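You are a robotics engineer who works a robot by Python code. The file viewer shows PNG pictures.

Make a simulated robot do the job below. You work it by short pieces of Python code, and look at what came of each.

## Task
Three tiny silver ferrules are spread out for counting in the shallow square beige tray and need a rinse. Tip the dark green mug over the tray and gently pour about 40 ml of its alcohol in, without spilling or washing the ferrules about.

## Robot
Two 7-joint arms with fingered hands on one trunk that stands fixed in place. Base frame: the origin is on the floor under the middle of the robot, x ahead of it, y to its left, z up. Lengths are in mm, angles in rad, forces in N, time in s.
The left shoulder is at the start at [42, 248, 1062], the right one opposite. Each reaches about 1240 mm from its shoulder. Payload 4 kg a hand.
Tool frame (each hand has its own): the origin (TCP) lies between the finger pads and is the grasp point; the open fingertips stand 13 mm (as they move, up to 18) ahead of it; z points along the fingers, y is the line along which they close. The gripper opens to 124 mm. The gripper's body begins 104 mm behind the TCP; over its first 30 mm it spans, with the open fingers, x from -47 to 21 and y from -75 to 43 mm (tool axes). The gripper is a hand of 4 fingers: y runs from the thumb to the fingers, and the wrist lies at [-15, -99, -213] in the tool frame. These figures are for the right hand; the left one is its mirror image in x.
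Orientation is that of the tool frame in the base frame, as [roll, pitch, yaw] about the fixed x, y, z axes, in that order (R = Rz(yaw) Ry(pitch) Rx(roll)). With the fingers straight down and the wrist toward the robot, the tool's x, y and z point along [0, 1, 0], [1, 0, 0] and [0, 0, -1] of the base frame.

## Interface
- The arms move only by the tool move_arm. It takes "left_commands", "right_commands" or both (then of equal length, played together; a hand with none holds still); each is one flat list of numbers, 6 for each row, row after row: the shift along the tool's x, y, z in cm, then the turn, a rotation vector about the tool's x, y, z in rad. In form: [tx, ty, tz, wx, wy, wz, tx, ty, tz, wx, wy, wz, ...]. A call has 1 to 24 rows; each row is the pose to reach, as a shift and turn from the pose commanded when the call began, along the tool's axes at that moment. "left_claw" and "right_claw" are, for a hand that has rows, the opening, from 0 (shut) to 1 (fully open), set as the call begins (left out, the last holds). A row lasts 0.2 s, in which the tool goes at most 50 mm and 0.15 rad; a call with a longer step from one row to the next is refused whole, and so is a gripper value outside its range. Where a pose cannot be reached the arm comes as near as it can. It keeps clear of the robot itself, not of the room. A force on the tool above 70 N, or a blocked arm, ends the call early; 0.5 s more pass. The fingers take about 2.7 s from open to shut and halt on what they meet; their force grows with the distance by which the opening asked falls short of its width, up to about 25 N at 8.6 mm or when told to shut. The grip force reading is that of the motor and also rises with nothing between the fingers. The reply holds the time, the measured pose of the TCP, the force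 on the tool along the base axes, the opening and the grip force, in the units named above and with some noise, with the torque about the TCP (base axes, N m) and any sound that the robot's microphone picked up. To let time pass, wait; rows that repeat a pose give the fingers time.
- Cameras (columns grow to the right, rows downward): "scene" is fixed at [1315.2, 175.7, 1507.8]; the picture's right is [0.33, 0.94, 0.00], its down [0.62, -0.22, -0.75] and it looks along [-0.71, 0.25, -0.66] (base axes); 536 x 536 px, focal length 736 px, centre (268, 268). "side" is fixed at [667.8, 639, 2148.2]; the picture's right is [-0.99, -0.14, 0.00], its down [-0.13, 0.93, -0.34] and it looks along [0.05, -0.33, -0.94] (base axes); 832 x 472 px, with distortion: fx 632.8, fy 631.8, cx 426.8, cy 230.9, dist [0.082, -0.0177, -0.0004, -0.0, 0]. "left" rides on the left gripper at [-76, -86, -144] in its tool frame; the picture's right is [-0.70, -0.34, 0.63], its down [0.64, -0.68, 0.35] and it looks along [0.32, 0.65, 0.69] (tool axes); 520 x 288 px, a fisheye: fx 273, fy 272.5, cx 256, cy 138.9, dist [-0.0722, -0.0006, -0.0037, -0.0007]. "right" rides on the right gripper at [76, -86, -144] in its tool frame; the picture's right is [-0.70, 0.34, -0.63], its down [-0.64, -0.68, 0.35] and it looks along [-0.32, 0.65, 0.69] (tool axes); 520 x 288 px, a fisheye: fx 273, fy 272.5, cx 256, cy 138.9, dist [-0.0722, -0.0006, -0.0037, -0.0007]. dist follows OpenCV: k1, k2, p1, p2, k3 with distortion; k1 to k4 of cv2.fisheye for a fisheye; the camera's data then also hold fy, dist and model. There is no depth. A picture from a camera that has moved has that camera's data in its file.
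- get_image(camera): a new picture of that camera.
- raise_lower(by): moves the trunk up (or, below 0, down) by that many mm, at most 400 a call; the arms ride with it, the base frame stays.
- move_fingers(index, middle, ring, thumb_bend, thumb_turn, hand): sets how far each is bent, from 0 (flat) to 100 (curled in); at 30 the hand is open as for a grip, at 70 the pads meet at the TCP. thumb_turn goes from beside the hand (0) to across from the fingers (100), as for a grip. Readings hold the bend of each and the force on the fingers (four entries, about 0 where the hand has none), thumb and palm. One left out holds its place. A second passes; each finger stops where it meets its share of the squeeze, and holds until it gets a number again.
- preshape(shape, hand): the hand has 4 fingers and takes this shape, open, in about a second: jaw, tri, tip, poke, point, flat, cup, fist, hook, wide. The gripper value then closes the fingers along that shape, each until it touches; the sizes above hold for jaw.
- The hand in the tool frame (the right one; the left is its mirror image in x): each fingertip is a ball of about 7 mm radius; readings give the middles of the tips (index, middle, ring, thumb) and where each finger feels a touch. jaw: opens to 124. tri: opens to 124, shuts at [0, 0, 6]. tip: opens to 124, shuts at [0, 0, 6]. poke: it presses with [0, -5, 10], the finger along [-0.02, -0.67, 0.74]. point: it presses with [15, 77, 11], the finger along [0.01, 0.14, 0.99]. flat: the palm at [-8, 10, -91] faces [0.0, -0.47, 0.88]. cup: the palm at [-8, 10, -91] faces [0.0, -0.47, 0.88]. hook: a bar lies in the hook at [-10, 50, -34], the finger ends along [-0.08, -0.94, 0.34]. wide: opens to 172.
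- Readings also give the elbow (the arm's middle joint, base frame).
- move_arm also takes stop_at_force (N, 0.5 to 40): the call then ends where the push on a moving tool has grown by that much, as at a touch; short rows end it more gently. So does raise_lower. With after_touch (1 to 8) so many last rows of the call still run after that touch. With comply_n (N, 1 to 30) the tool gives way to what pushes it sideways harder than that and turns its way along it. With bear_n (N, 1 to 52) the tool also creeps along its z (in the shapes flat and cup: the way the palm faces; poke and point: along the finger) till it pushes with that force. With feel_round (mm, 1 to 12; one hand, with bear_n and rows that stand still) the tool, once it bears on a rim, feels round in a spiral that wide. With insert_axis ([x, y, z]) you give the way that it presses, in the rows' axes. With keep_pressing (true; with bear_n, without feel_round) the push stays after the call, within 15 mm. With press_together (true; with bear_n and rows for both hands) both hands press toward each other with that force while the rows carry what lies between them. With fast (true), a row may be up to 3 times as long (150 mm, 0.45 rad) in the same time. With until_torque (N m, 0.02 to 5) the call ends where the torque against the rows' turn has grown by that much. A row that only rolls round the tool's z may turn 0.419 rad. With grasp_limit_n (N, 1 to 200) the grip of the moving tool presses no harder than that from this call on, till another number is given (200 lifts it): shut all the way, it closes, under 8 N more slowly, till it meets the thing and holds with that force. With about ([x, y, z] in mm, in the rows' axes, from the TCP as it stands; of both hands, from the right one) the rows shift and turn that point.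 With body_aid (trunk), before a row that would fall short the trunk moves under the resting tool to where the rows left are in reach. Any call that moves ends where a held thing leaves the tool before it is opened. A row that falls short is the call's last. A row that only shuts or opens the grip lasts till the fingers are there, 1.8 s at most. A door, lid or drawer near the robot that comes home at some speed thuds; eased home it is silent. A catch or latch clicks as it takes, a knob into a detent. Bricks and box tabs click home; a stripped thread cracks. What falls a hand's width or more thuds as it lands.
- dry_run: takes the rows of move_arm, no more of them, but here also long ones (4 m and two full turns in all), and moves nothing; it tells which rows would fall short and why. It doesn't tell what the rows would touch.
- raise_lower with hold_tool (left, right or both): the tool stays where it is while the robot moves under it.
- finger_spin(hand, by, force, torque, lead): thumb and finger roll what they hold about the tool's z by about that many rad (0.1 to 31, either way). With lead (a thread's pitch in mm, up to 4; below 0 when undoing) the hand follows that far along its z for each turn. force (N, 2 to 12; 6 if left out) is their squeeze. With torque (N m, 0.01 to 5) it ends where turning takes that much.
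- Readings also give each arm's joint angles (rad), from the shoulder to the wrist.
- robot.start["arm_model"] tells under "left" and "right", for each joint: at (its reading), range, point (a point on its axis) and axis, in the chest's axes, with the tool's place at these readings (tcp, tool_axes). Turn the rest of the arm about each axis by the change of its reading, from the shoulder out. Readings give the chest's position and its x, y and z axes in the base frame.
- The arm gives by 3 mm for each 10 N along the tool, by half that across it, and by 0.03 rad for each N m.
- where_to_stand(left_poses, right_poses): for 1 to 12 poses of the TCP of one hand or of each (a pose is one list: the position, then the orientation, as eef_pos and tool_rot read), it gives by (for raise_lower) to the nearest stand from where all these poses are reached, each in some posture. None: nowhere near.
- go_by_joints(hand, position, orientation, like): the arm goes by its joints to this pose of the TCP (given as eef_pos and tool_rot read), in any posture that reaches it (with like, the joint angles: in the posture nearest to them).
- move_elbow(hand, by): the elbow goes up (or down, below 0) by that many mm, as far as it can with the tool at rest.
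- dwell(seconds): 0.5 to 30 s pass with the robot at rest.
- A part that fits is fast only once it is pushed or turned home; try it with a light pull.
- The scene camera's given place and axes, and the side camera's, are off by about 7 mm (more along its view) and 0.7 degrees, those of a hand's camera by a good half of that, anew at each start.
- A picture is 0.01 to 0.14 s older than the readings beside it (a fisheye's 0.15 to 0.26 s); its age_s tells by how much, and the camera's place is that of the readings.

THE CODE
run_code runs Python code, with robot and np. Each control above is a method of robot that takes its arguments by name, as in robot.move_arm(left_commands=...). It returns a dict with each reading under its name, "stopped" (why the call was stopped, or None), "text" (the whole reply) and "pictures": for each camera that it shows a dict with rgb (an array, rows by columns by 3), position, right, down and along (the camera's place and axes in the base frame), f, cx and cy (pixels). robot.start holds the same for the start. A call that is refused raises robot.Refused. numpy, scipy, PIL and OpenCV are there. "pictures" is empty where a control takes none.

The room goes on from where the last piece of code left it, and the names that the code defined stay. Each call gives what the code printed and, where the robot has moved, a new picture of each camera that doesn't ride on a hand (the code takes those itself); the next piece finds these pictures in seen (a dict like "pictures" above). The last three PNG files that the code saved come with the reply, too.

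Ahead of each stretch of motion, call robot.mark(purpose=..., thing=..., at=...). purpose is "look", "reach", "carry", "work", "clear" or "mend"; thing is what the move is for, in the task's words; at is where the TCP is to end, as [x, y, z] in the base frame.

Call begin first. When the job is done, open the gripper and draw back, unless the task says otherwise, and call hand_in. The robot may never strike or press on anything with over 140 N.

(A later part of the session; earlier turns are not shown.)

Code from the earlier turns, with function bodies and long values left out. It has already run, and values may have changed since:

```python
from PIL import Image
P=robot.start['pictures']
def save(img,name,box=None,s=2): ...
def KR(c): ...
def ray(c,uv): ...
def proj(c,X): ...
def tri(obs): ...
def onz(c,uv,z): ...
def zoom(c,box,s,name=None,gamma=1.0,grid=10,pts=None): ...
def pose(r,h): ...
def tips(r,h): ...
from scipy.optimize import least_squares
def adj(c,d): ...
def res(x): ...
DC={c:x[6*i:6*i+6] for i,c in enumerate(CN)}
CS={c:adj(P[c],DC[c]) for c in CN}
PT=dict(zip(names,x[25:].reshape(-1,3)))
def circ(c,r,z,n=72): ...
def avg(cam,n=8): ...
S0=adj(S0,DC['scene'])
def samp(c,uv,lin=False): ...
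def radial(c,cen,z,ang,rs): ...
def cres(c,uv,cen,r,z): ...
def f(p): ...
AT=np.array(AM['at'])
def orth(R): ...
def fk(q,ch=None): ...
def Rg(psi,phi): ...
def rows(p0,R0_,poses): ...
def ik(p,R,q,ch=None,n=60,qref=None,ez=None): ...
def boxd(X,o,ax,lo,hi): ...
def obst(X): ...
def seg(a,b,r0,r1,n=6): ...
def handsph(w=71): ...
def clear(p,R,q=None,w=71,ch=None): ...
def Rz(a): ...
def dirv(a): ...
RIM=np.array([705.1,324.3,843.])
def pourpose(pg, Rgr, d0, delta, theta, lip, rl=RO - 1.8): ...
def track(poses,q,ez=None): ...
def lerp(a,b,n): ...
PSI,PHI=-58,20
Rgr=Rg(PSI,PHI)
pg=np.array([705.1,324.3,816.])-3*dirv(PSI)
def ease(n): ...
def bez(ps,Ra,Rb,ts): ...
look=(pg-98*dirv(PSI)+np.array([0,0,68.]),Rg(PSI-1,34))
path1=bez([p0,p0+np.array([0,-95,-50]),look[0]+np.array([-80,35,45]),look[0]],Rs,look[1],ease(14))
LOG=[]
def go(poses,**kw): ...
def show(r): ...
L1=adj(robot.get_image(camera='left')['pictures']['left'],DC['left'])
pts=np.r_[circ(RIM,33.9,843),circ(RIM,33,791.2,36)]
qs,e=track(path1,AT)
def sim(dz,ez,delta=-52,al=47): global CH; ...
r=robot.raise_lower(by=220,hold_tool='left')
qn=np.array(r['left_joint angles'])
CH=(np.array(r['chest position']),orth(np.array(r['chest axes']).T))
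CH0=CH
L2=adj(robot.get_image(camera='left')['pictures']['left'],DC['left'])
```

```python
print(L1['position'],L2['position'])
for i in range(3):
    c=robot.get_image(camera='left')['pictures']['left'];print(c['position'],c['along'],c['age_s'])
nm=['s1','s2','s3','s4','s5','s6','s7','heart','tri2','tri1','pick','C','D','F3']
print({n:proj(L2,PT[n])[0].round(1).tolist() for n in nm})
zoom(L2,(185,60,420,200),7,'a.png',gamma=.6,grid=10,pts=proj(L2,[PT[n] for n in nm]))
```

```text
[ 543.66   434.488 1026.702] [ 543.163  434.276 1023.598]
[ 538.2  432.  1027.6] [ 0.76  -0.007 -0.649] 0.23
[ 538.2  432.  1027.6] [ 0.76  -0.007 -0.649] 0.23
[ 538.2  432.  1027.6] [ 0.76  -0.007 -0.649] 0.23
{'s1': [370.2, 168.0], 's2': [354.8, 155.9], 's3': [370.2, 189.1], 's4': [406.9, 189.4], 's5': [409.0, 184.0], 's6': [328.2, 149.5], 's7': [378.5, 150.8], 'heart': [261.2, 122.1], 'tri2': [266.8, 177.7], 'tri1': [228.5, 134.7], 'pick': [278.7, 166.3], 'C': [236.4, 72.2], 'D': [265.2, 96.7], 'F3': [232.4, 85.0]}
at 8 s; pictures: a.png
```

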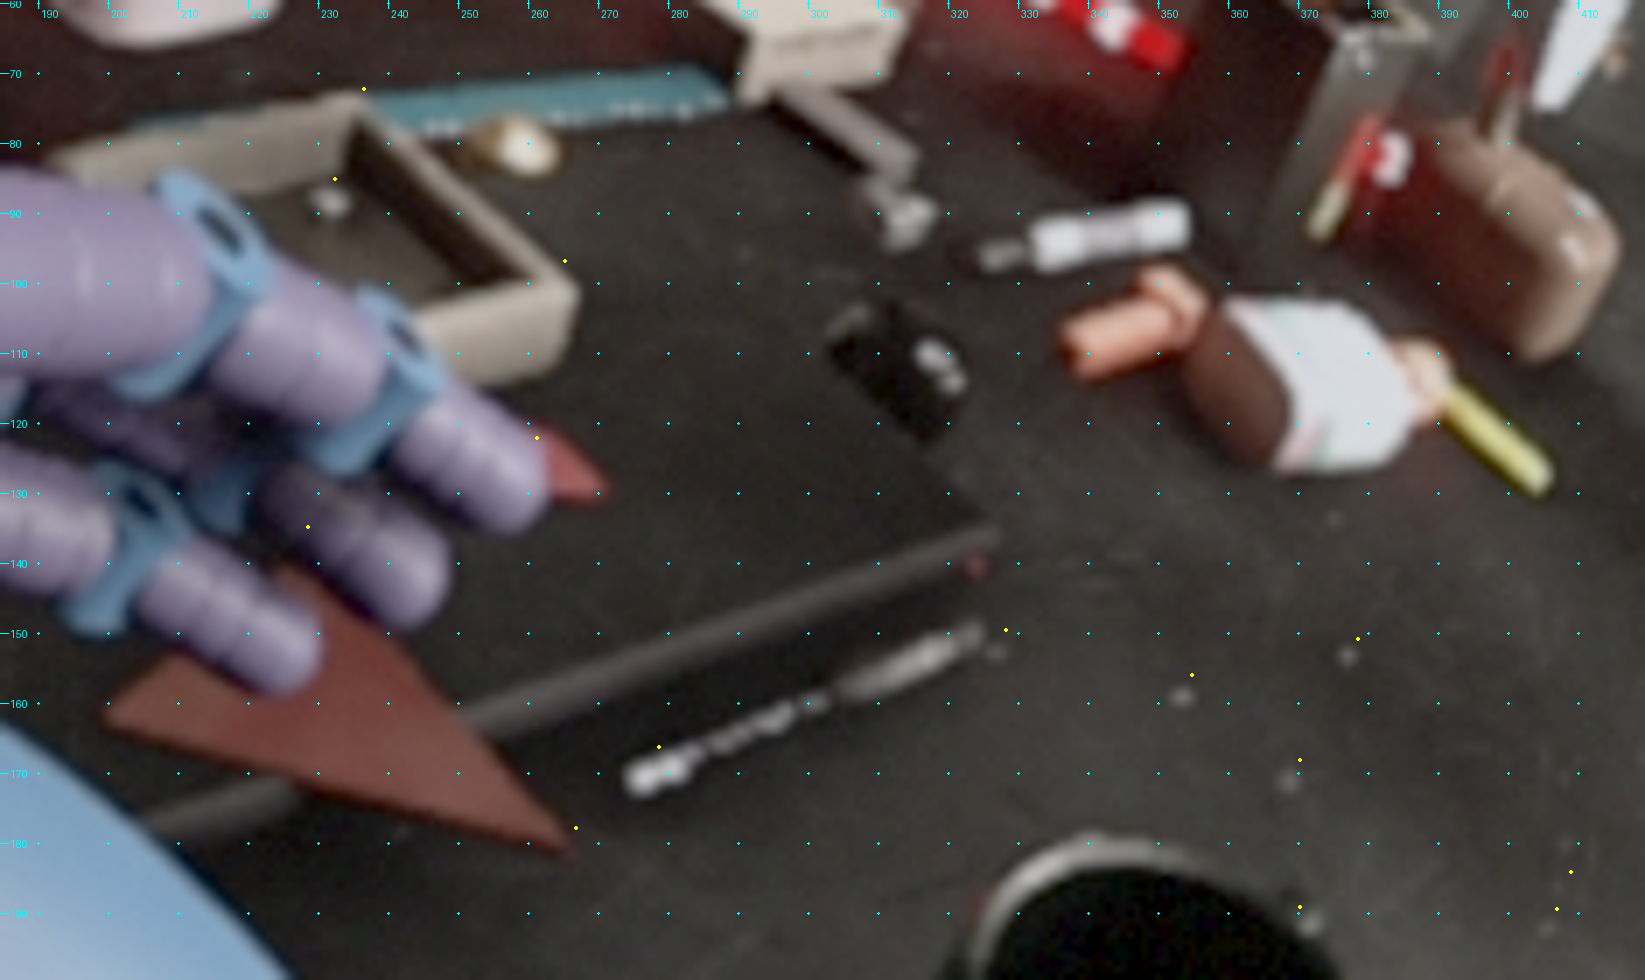

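```python
S2=adj(seen['scene'],DC['scene']);D2=adj(seen['side'],DC['side'])
T2=tips(LOG[-1],'left');print(T2,proj(S2,T2),proj(D2,T2))
zoom(S2,(215,200,295,275),12,'a.png',gamma=.7,pts=proj(S2,T2))
zoom(D2,(400,305,545,400),10,'b.png',gamma=.7,pts=proj(D2,np.r_[T2,[L2['position']]]))
uv={'s1':(368.7,171),'s2':(353.5,159),'s6':(326.8,152.7),'s7':(377.2,153.3),'tri2':(266.3,181.5),'pick':(278.3,170),'F3':(231.7,88.3),'C':(235.3,75.5),'D':(264,100.3)}
def pnp(c,uv,rimpts=None):
    def f(d):
        cc=adj(c,d);r_=[(proj(cc,PT[n])[0]-p)/.5 for n,p in uv.items()]
        out=np.r_[np.concatenate(r_),d[:3]/5,d[3:]/.01]
        if rimpts is not None: out=np.r_[out,cres(cc,rimpts,RIM,33.9,843)/.8]
        return out
    s=least_squares(f,np.zeros(6),x_scale=[1,1,1,.002,.002,.002]);cc=adj(c,s.x)
    print('cam shift',cc['position']-c['position'],'rot deg',np.degrees(-KR(c)[1].T@s.x[3:]),s.fun.round(1));return cc
rimL2=[(324,200),(326,190.5),(331,184.5),(341,181),(352,182.5),(377.5,203),(381.7,222),(380,229),(375.5,234.2),(367,236.8),(357,236.6),(340,230),(330,220)]
L2c=pnp(L2,uv,rimL2)
```

```text
[[715.716 438.574 887.385]
 [710.972 445.761 872.558]
 [704.913 458.457 861.879]
 [593.15  374.275 882.912]] [[315.021 300.781]
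 [318.578 305.664]
 [325.837 306.288]
 [234.506 253.925]] [[414.409 345.438]
 [416.337 350.598]
 [418.457 358.22 ]
 [479.693 322.739]]
cam shift [2.638 3.294 4.359] rot deg [-0.258 -0.053 -0.335] [ 0.3  0.1  0.  -0.   0.6 -0.  -0.2  0.6 -0.1  1.2 -0.8  0.3 -0.5 -0.1  0.3 -0.5  0.6 -0.1 -0.3 -1.2 -0.2  0.1 -0.7 -0.  -0.6  0.   0.4  0.3 -0.8 -1.4  0.
  1.4  1.5 -0.3 -1.   0.   0.3]
at 8 s; pictures: a.png, b.png
```

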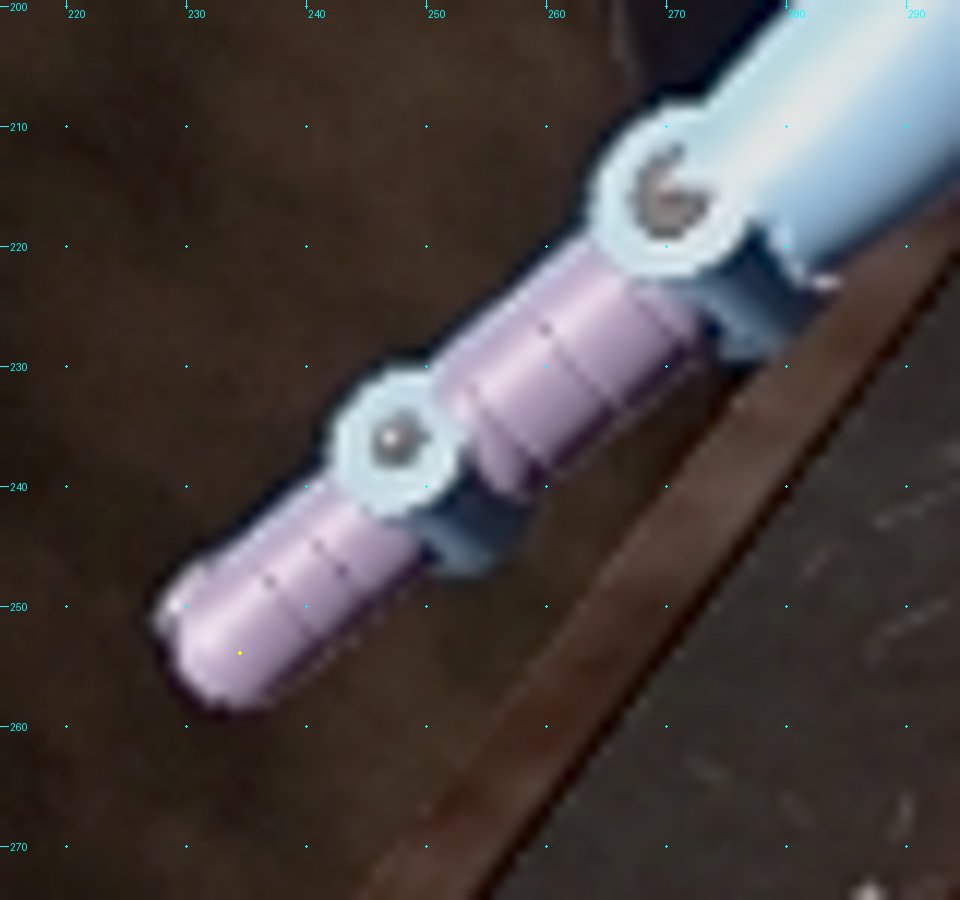

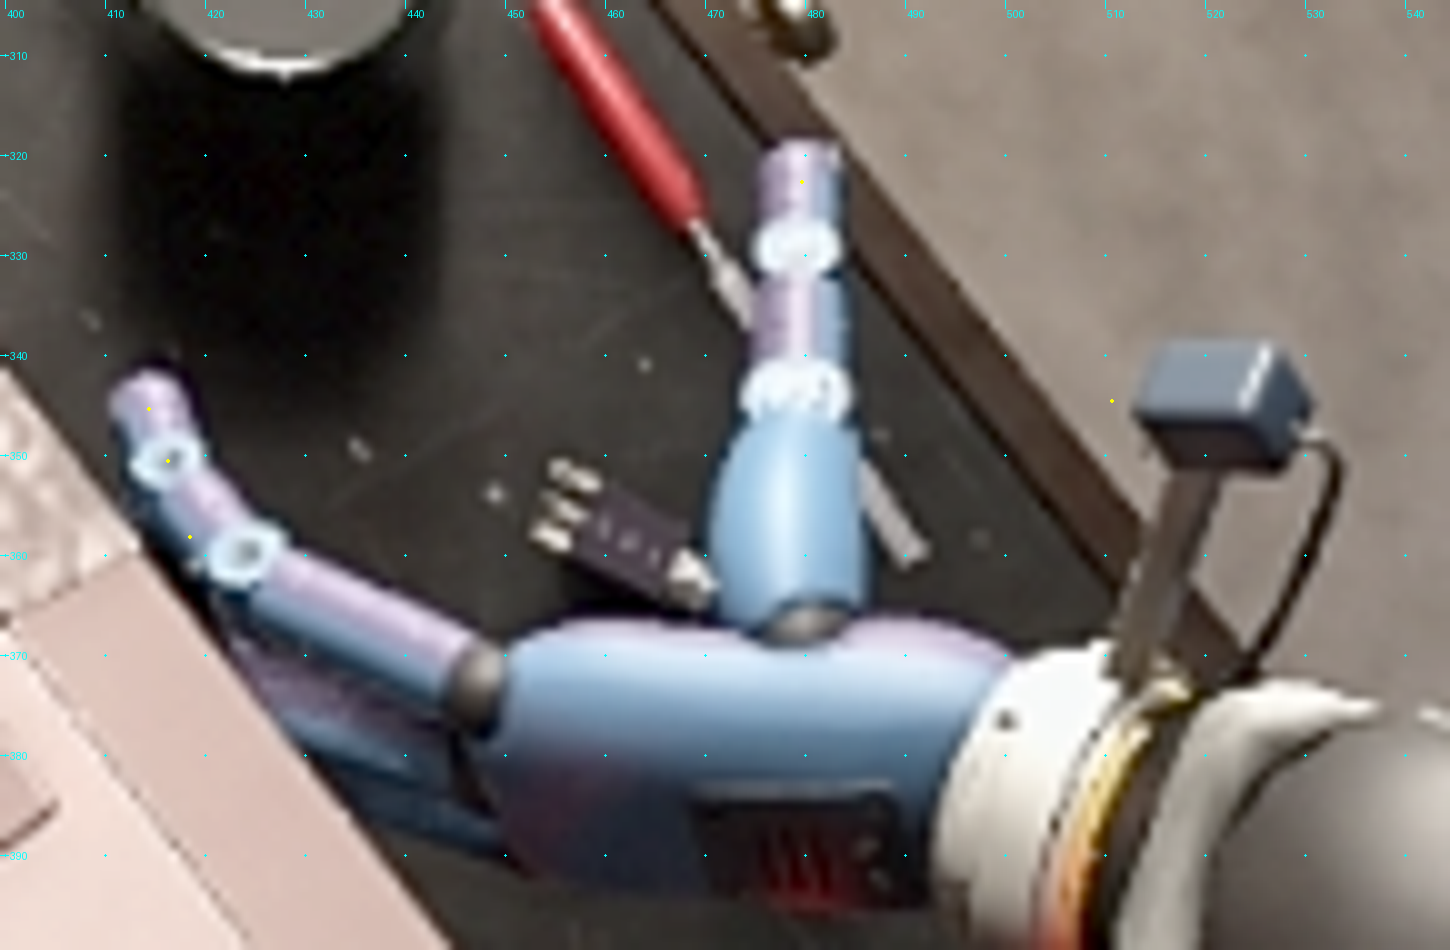

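```python
pg=np.array([705.1,324.3,816.])+2.5*dirv(PSI)
path2=bez([look[0],look[0]+20*dirv(PSI)+[0,0,-35],pg-45*dirv(PSI)+[0,0,14],pg],look[1],Rgr,ease(9))
q=qn
for p,R in path2:
    q,e=ik(p,R,q);print(p.round(),clear(p,R,q,105))
robot.mark(purpose='reach',thing='dark green mug',at=[float(v) for v in pg.round()])
r=go(path2,left_claw=0.8)
L3=adj(robot.get_image(camera='left')['pictures']['left'],DC['left'])
zoom(L3,(0,0,520,288),3,'a.png',gamma=.6,grid=20,pts=proj(L3,circ(RIM,33.9,843)))
D3=adj(robot.get_image(camera='side')['pictures']['side'],DC['side'])
zoom(D3,(385,255,500,370),9,'b.png',gamma=.6,pts=proj(D3,tips(r,'left')))
S3=adj(robot.get_image(camera='scene')['pictures']['scene'],DC['scene'])
zoom(S3,(165,280,295,420),8,'c.png',gamma=.6,pts=proj(S3,tips(r,'left')))
```

```text
[654. 407. 878.] {'lamp': 82, 'bench': 68, 'plat': 84, 'tray': 130, 'fl': 100, 'fb': 107}
[657. 401. 868.] {'lamp': 92, 'bench': 59, 'plat': 76, 'tray': 124, 'fl': 106, 'fb': 100}
[663. 392. 858.] {'lamp': 103, 'bench': 48, 'plat': 67, 'tray': 116, 'fl': 116, 'fb': 90}
[670. 380. 847.] {'lamp': 116, 'bench': 37, 'plat': 60, 'tray': 108, 'fl': 127, 'fb': 79}
[678. 367. 838.] {'lamp': 128, 'bench': 28, 'plat': 54, 'tray': 102, 'fl': 140, 'fb': 67}
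[687. 353. 829.] {'lamp': 140, 'bench': 20, 'plat': 52, 'tray': 100, 'fl': 152, 'fb': 57}
[695. 340. 823.] {'lamp': 149, 'bench': 13, 'plat': 51, 'tray': 101, 'fl': 162, 'fb': 49}
[702. 329. 819.] {'lamp': 157, 'bench': 9, 'plat': 51, 'tray': 103, 'fl': 170, 'fb': 41}
[706. 322. 816.] {'lamp': 161, 'bench': 6, 'plat': 51, 'tray': 105, 'fl': 175, 'fb': 37}
t 10.1 stopped None pos [706.4 321.5 818. ] err [-0.  -0.7  2. ] [-0.2  -0.14 -0.21]
  left_tool_rot [3.141, 1.226, 2.125]
  left_ft_force [0.8, 0.4, 0.1]
  left_torque [-0.01, 0.03, 0.03]
  left_width 98.3
  left_gripper_force 0.0
  left_shape jaw
  left_bend [38.0, 38.0, 38.0, 39.0, 99.0]
  left_finger forces [0.1, 0.0, 0.1, 0.0, 0.0, 0.0]
  left_fingertips [[-7.6, 56.0, 3.9], [8.6, 57.2, 4.8], [24.5, 58.8, -0.6], [0.6, -58.0, 3.7]]
  left_joint angles [-0.024, 0.473, -0.014, 1.815, 0.923, -0.501, 0.902]
  left_elbow [34.3, 481.3, 826.1]
  trunk travel left (down, up) [-445.0, 33.0]
  chest position [-23.8, 2.6, 1286.4]
  chest axes [[1.0, 0.0, -0.0074], [0.0, 1.0, -0.0014], [0.0074, 0.0014, 1.0]]
at 10 s; pictures: scene, side, a.png, b.png, c.png
```

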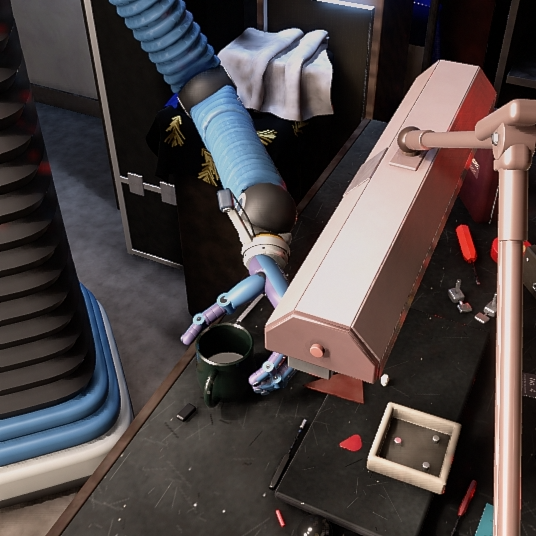

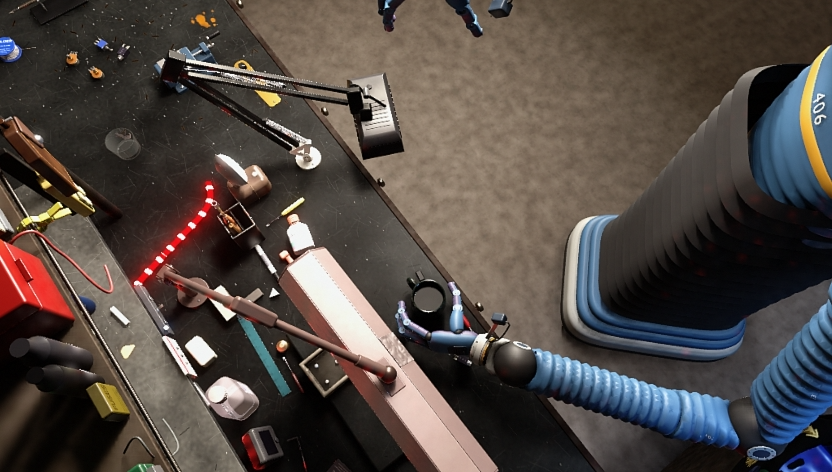

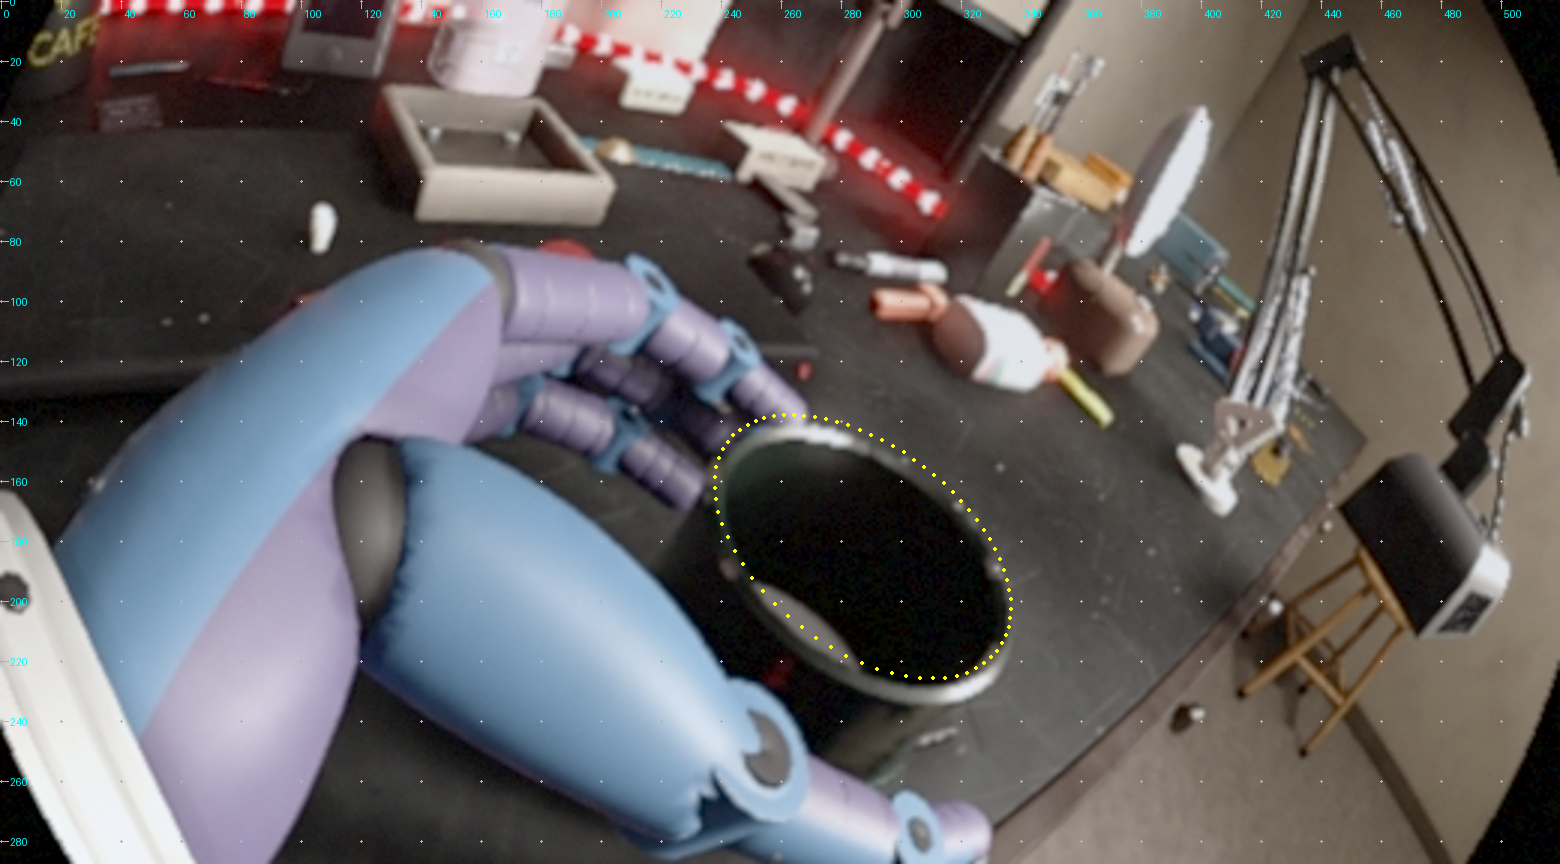

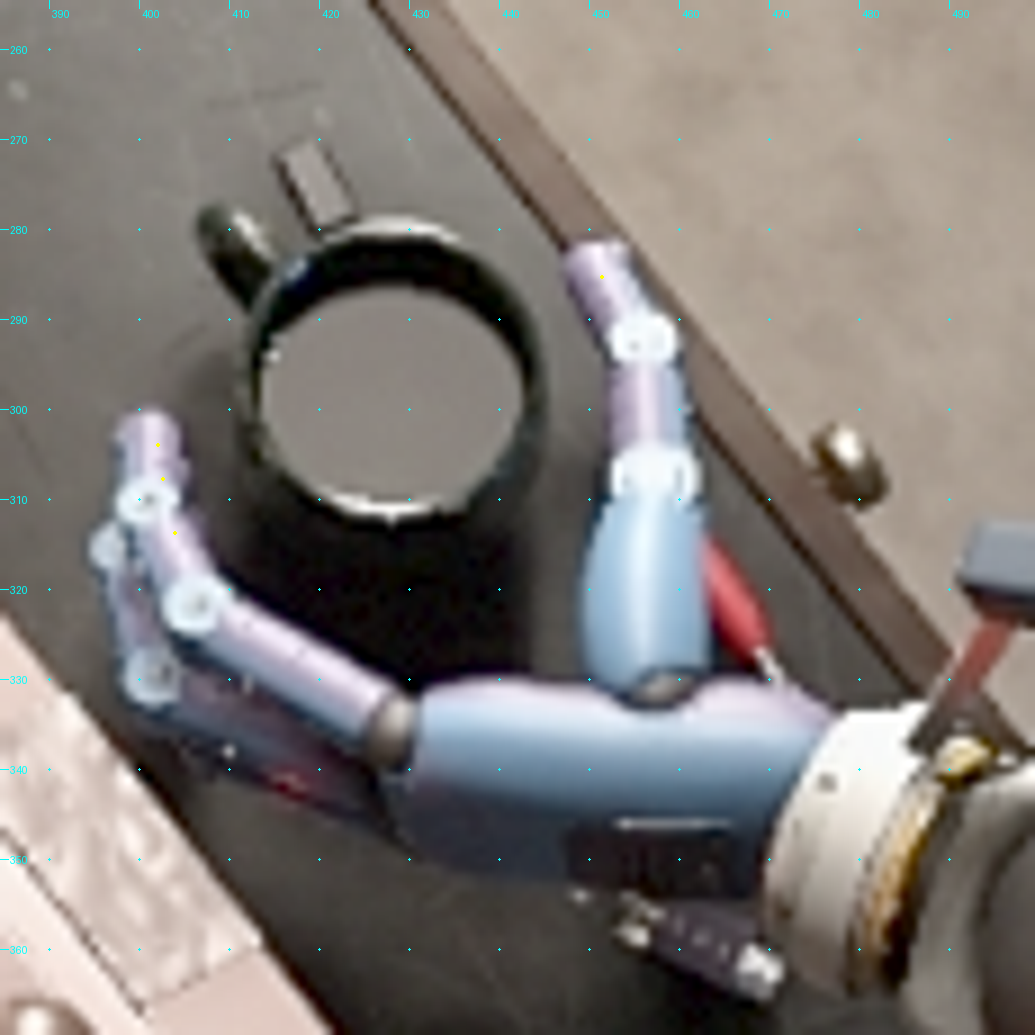

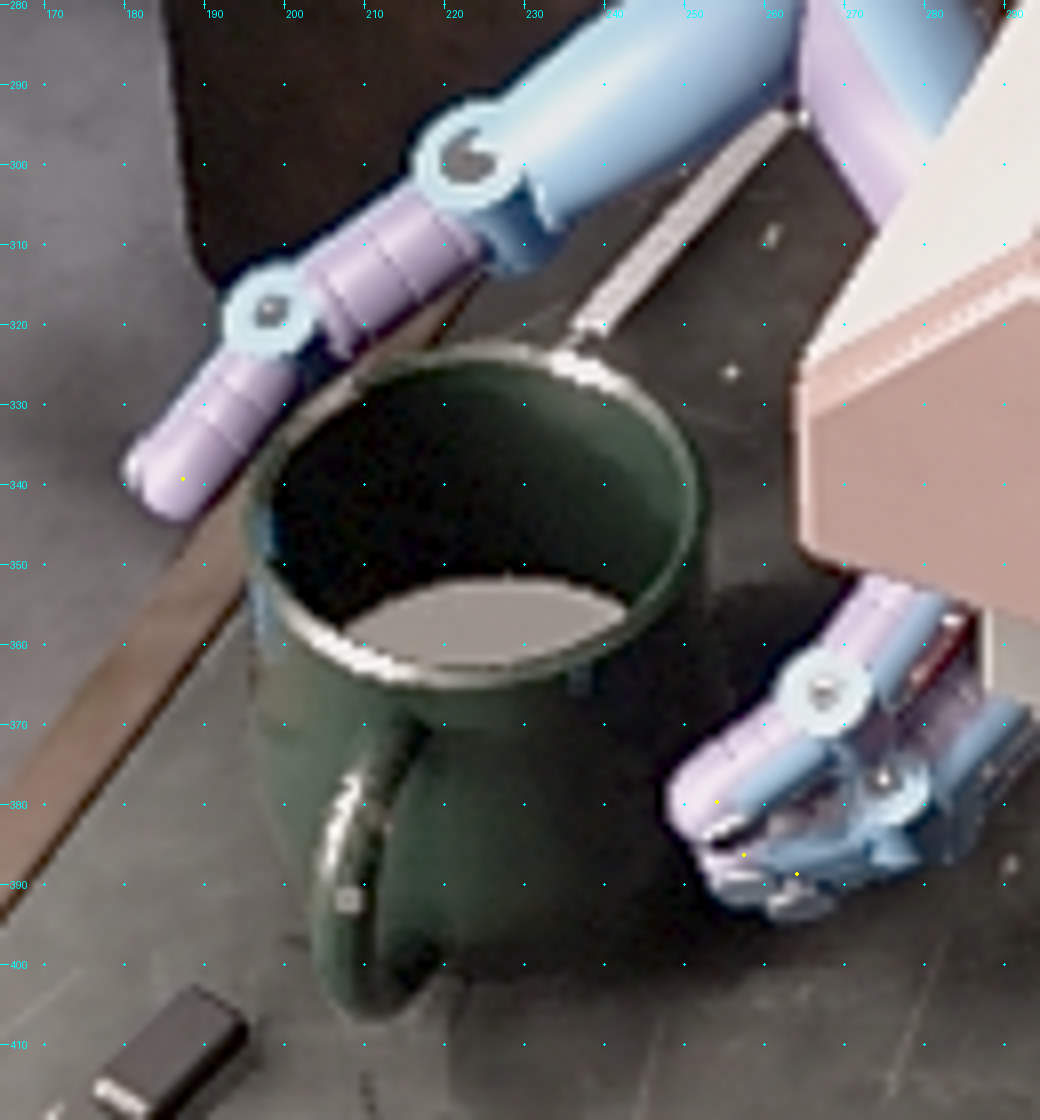

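```python
robot.mark(purpose='reach',thing='dark green mug',at=[float(v) for v in pg.round()])
r=go([(pg,Rgr)],left_claw=0.0)
L4raw=robot.get_image(camera='left')['pictures']['left'];L4=adj(L4raw,DC['left'])
zoom(L4,(180,90,380,288),6,'a.png',gamma=.5,grid=10,pts=proj(L4,circ(RIM,33.9,843)))
D4=adj(robot.get_image(camera='side')['pictures']['side'],DC['side'])
zoom(D4,(385,255,500,370),9,'b.png',gamma=.6,pts=proj(D4,np.r_[tips(r,'left'),circ(RIM,33.9,843,36)]))
S4=adj(robot.get_image(camera='scene')['pictures']['scene'],DC['scene'])
zoom(S4,(165,280,295,420),8,'c.png',gamma=.6,pts=proj(S4,np.r_[tips(r,'left'),circ(RIM,33.9,843,36)]))
```

```text
t 11.7 stopped None pos [707.2 321.6 819. ] err [ 0.8 -0.6  3. ] [-0.14 -0.24 -0.06]
  left_tool_rot [3.135, 1.226, 2.122]
  left_ft_force [-0.8, 0.6, 0.9]
  left_mean force [-0.34, -0.13, 0.44]
  left_torque [0.02, -0.03, 0.02]
  left_width 81.8
  left_gripper_force 25.0
  left_shape jaw
  left_bend [46.0, 46.0, 46.0, 42.0, 99.0]
  left_finger forces [14.9, 8.0, 3.7, 0.0, 26.8, 0.0]
  left_fingertips [[-8.1, 43.9, 4.8], [8.7, 44.9, 4.6], [24.9, 44.8, -0.2], [0.1, -46.9, 6.0]]
  left_touch [[-8.4, 41.0, 4.3], [8.6, 40.7, 4.3], [24.5, 40.9, 2.0], [-4.4, -28.5, -14.7]]
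  left_joint angles [-0.024, 0.473, -0.012, 1.815, 0.922, -0.501, 0.902]
  left_elbow [34.8, 483.0, 825.6]
  trunk travel left (down, up) [-445.0, 33.0]
  chest position [-24.2, 2.6, 1286.4]
  chest axes [[1.0, 0.0, -0.0071], [0.0, 1.0, -0.0014], [0.0071, 0.0014, 1.0]]
at 12 s; pictures: scene, side, a.png, b.png, c.png
```

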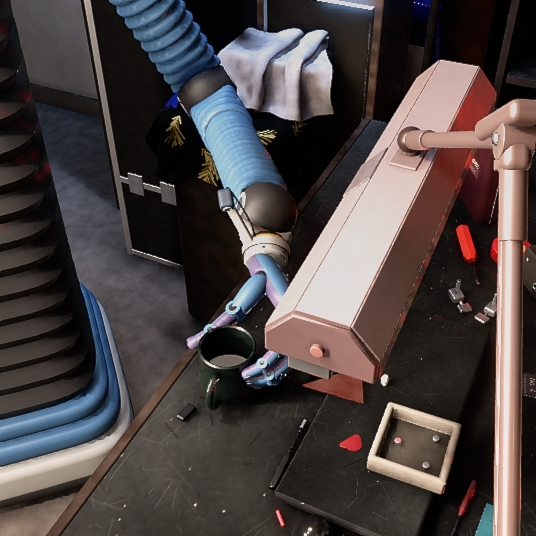

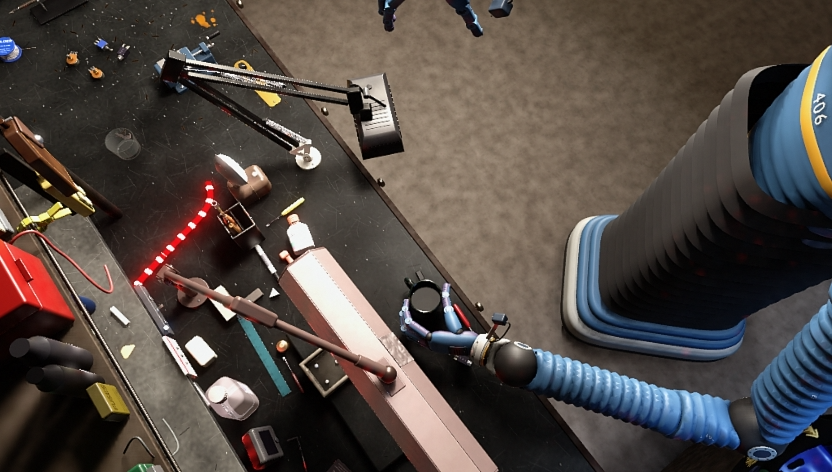

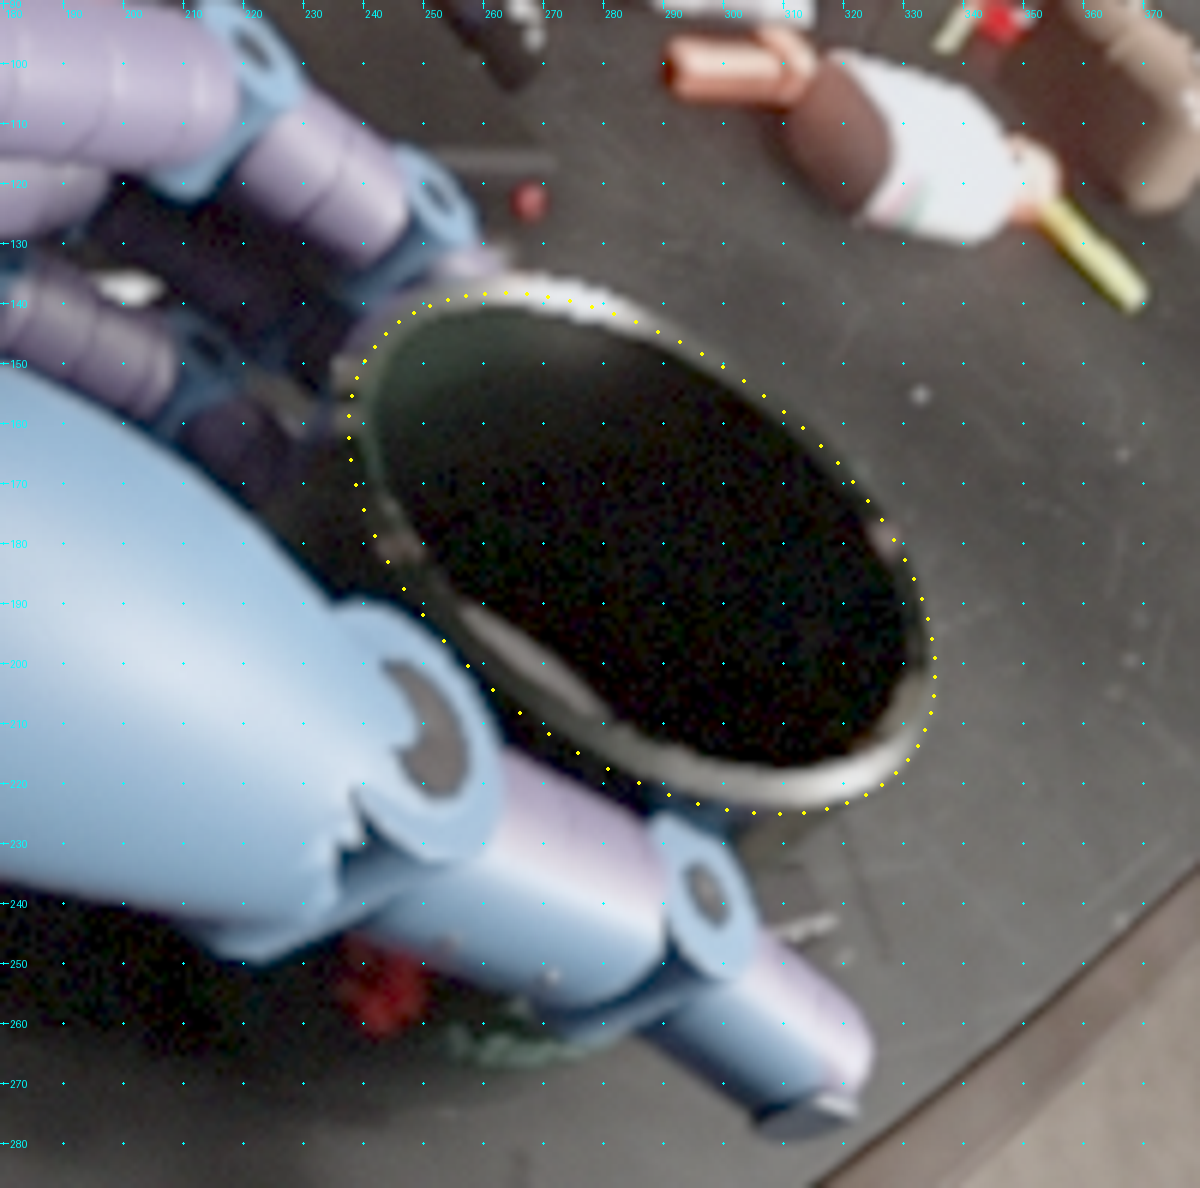

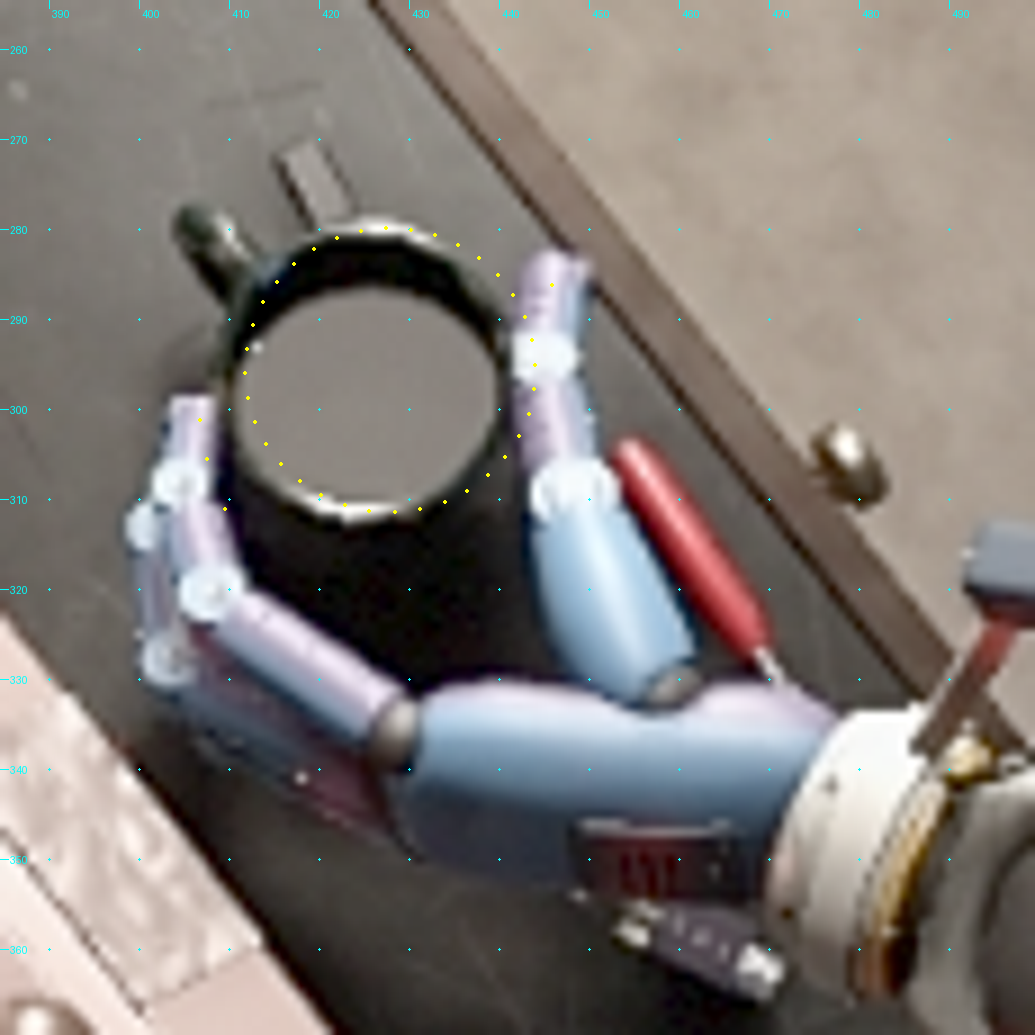

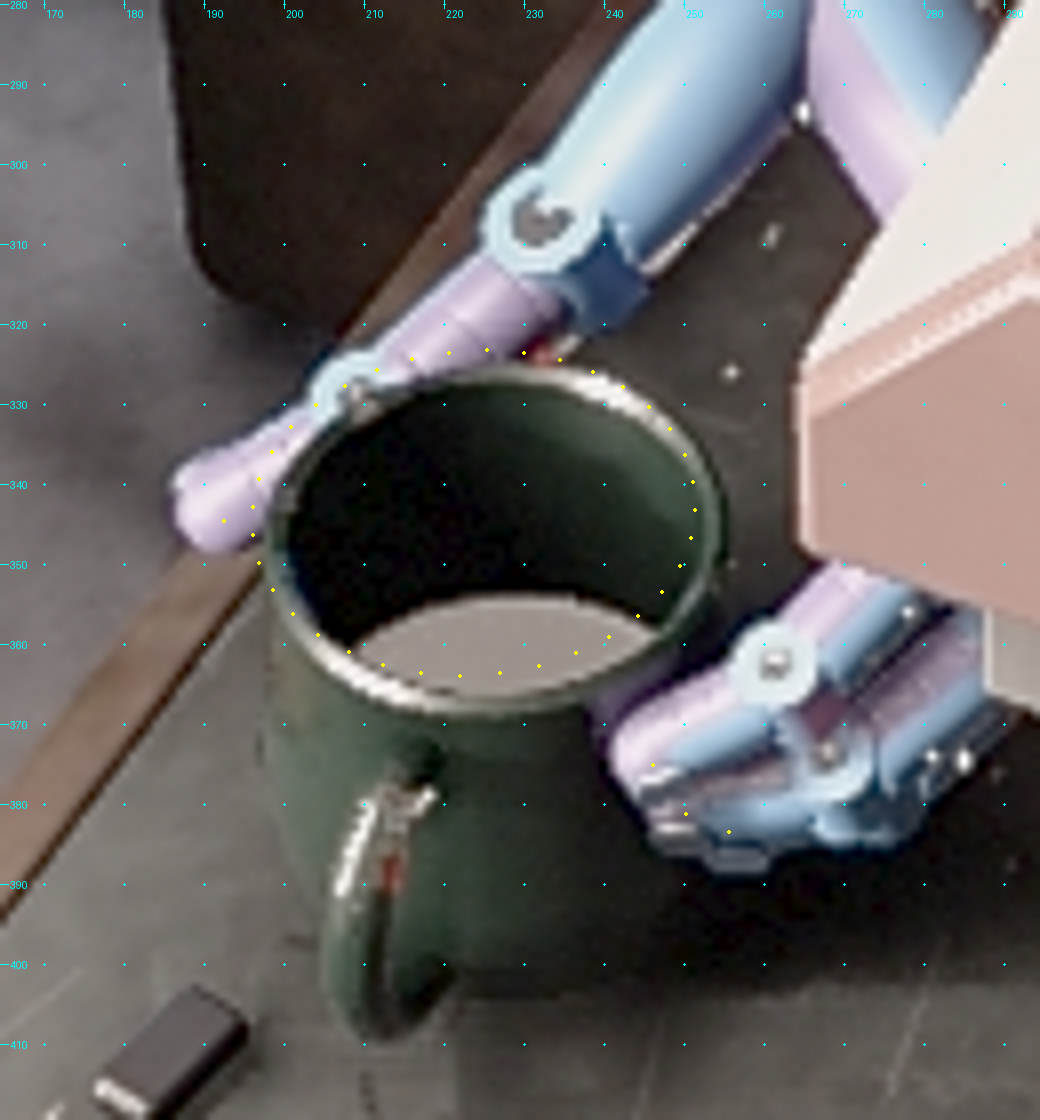

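```python
from shapely.geometry import MultiPoint
```

```text
Traceback (most recent call last):
  File "code23", line 2, in <module>
    from shapely.geometry import MultiPoint
ModuleNotFoundError: No module named 'shapely'
at 12 s; pictures: none, as the robot has not moved
```

```python
from scipy.spatial import ConvexHull
PH=np.array([0,4,10,18,28,45,65,79.5]);PR=np.array([26,29,32,34.6,36.2,36.7,36.2,35.5])
def mugpts(base,M=np.eye(3),n=72,PR=PR):
    hs=np.r_[np.arange(0,30,2),np.arange(30,80,5),79]
    return np.concatenate([circ((0,0),np.interp(h,PH,PR),h,n) for h in hs])@M.T+base
def sil(c,X):
    uv=proj(c,X);h=uv[ConvexHull(uv).vertices];out=[]
    for a,b in zip(h,np.roll(h,-1,0)):
        out+=list(np.linspace(a,b,max(1,int(np.linalg.norm(b-a)/2)),endpoint=False))
    return np.array(out)[::2]
B0=np.array([705.1,324.3,763.5])
a=zoom(S0,(185,312,265,412),10,gamma=.4,pts=sil(S0,mugpts(B0)))
b=zoom(L2c,(290,170,390,270),10,gamma=.4,pts=sil(L2c,mugpts(B0)))
im=Image.new('RGB',(a.width+b.width,1000));im.paste(a,(0,0));im.paste(b,(a.width,0));im.save('a.png')
a=zoom(CS['right'],(0,75,40,150),12,gamma=.4,pts=sil(CS['right'],mugpts(B0)))
b=zoom(CS['left'],(355,0,420,50),14,gamma=.4,pts=sil(CS['left'],mugpts(B0)))
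im=Image.new('RGB',(a.width+b.width,900));im.paste(a,(0,0));im.paste(b,(a.width,0));im.save('b.png')
zoom(L3,(205,125,350,288),8,'c.png',gamma=.4)
```

```text
at 12 s; pictures: a.png, b.png, c.png
```

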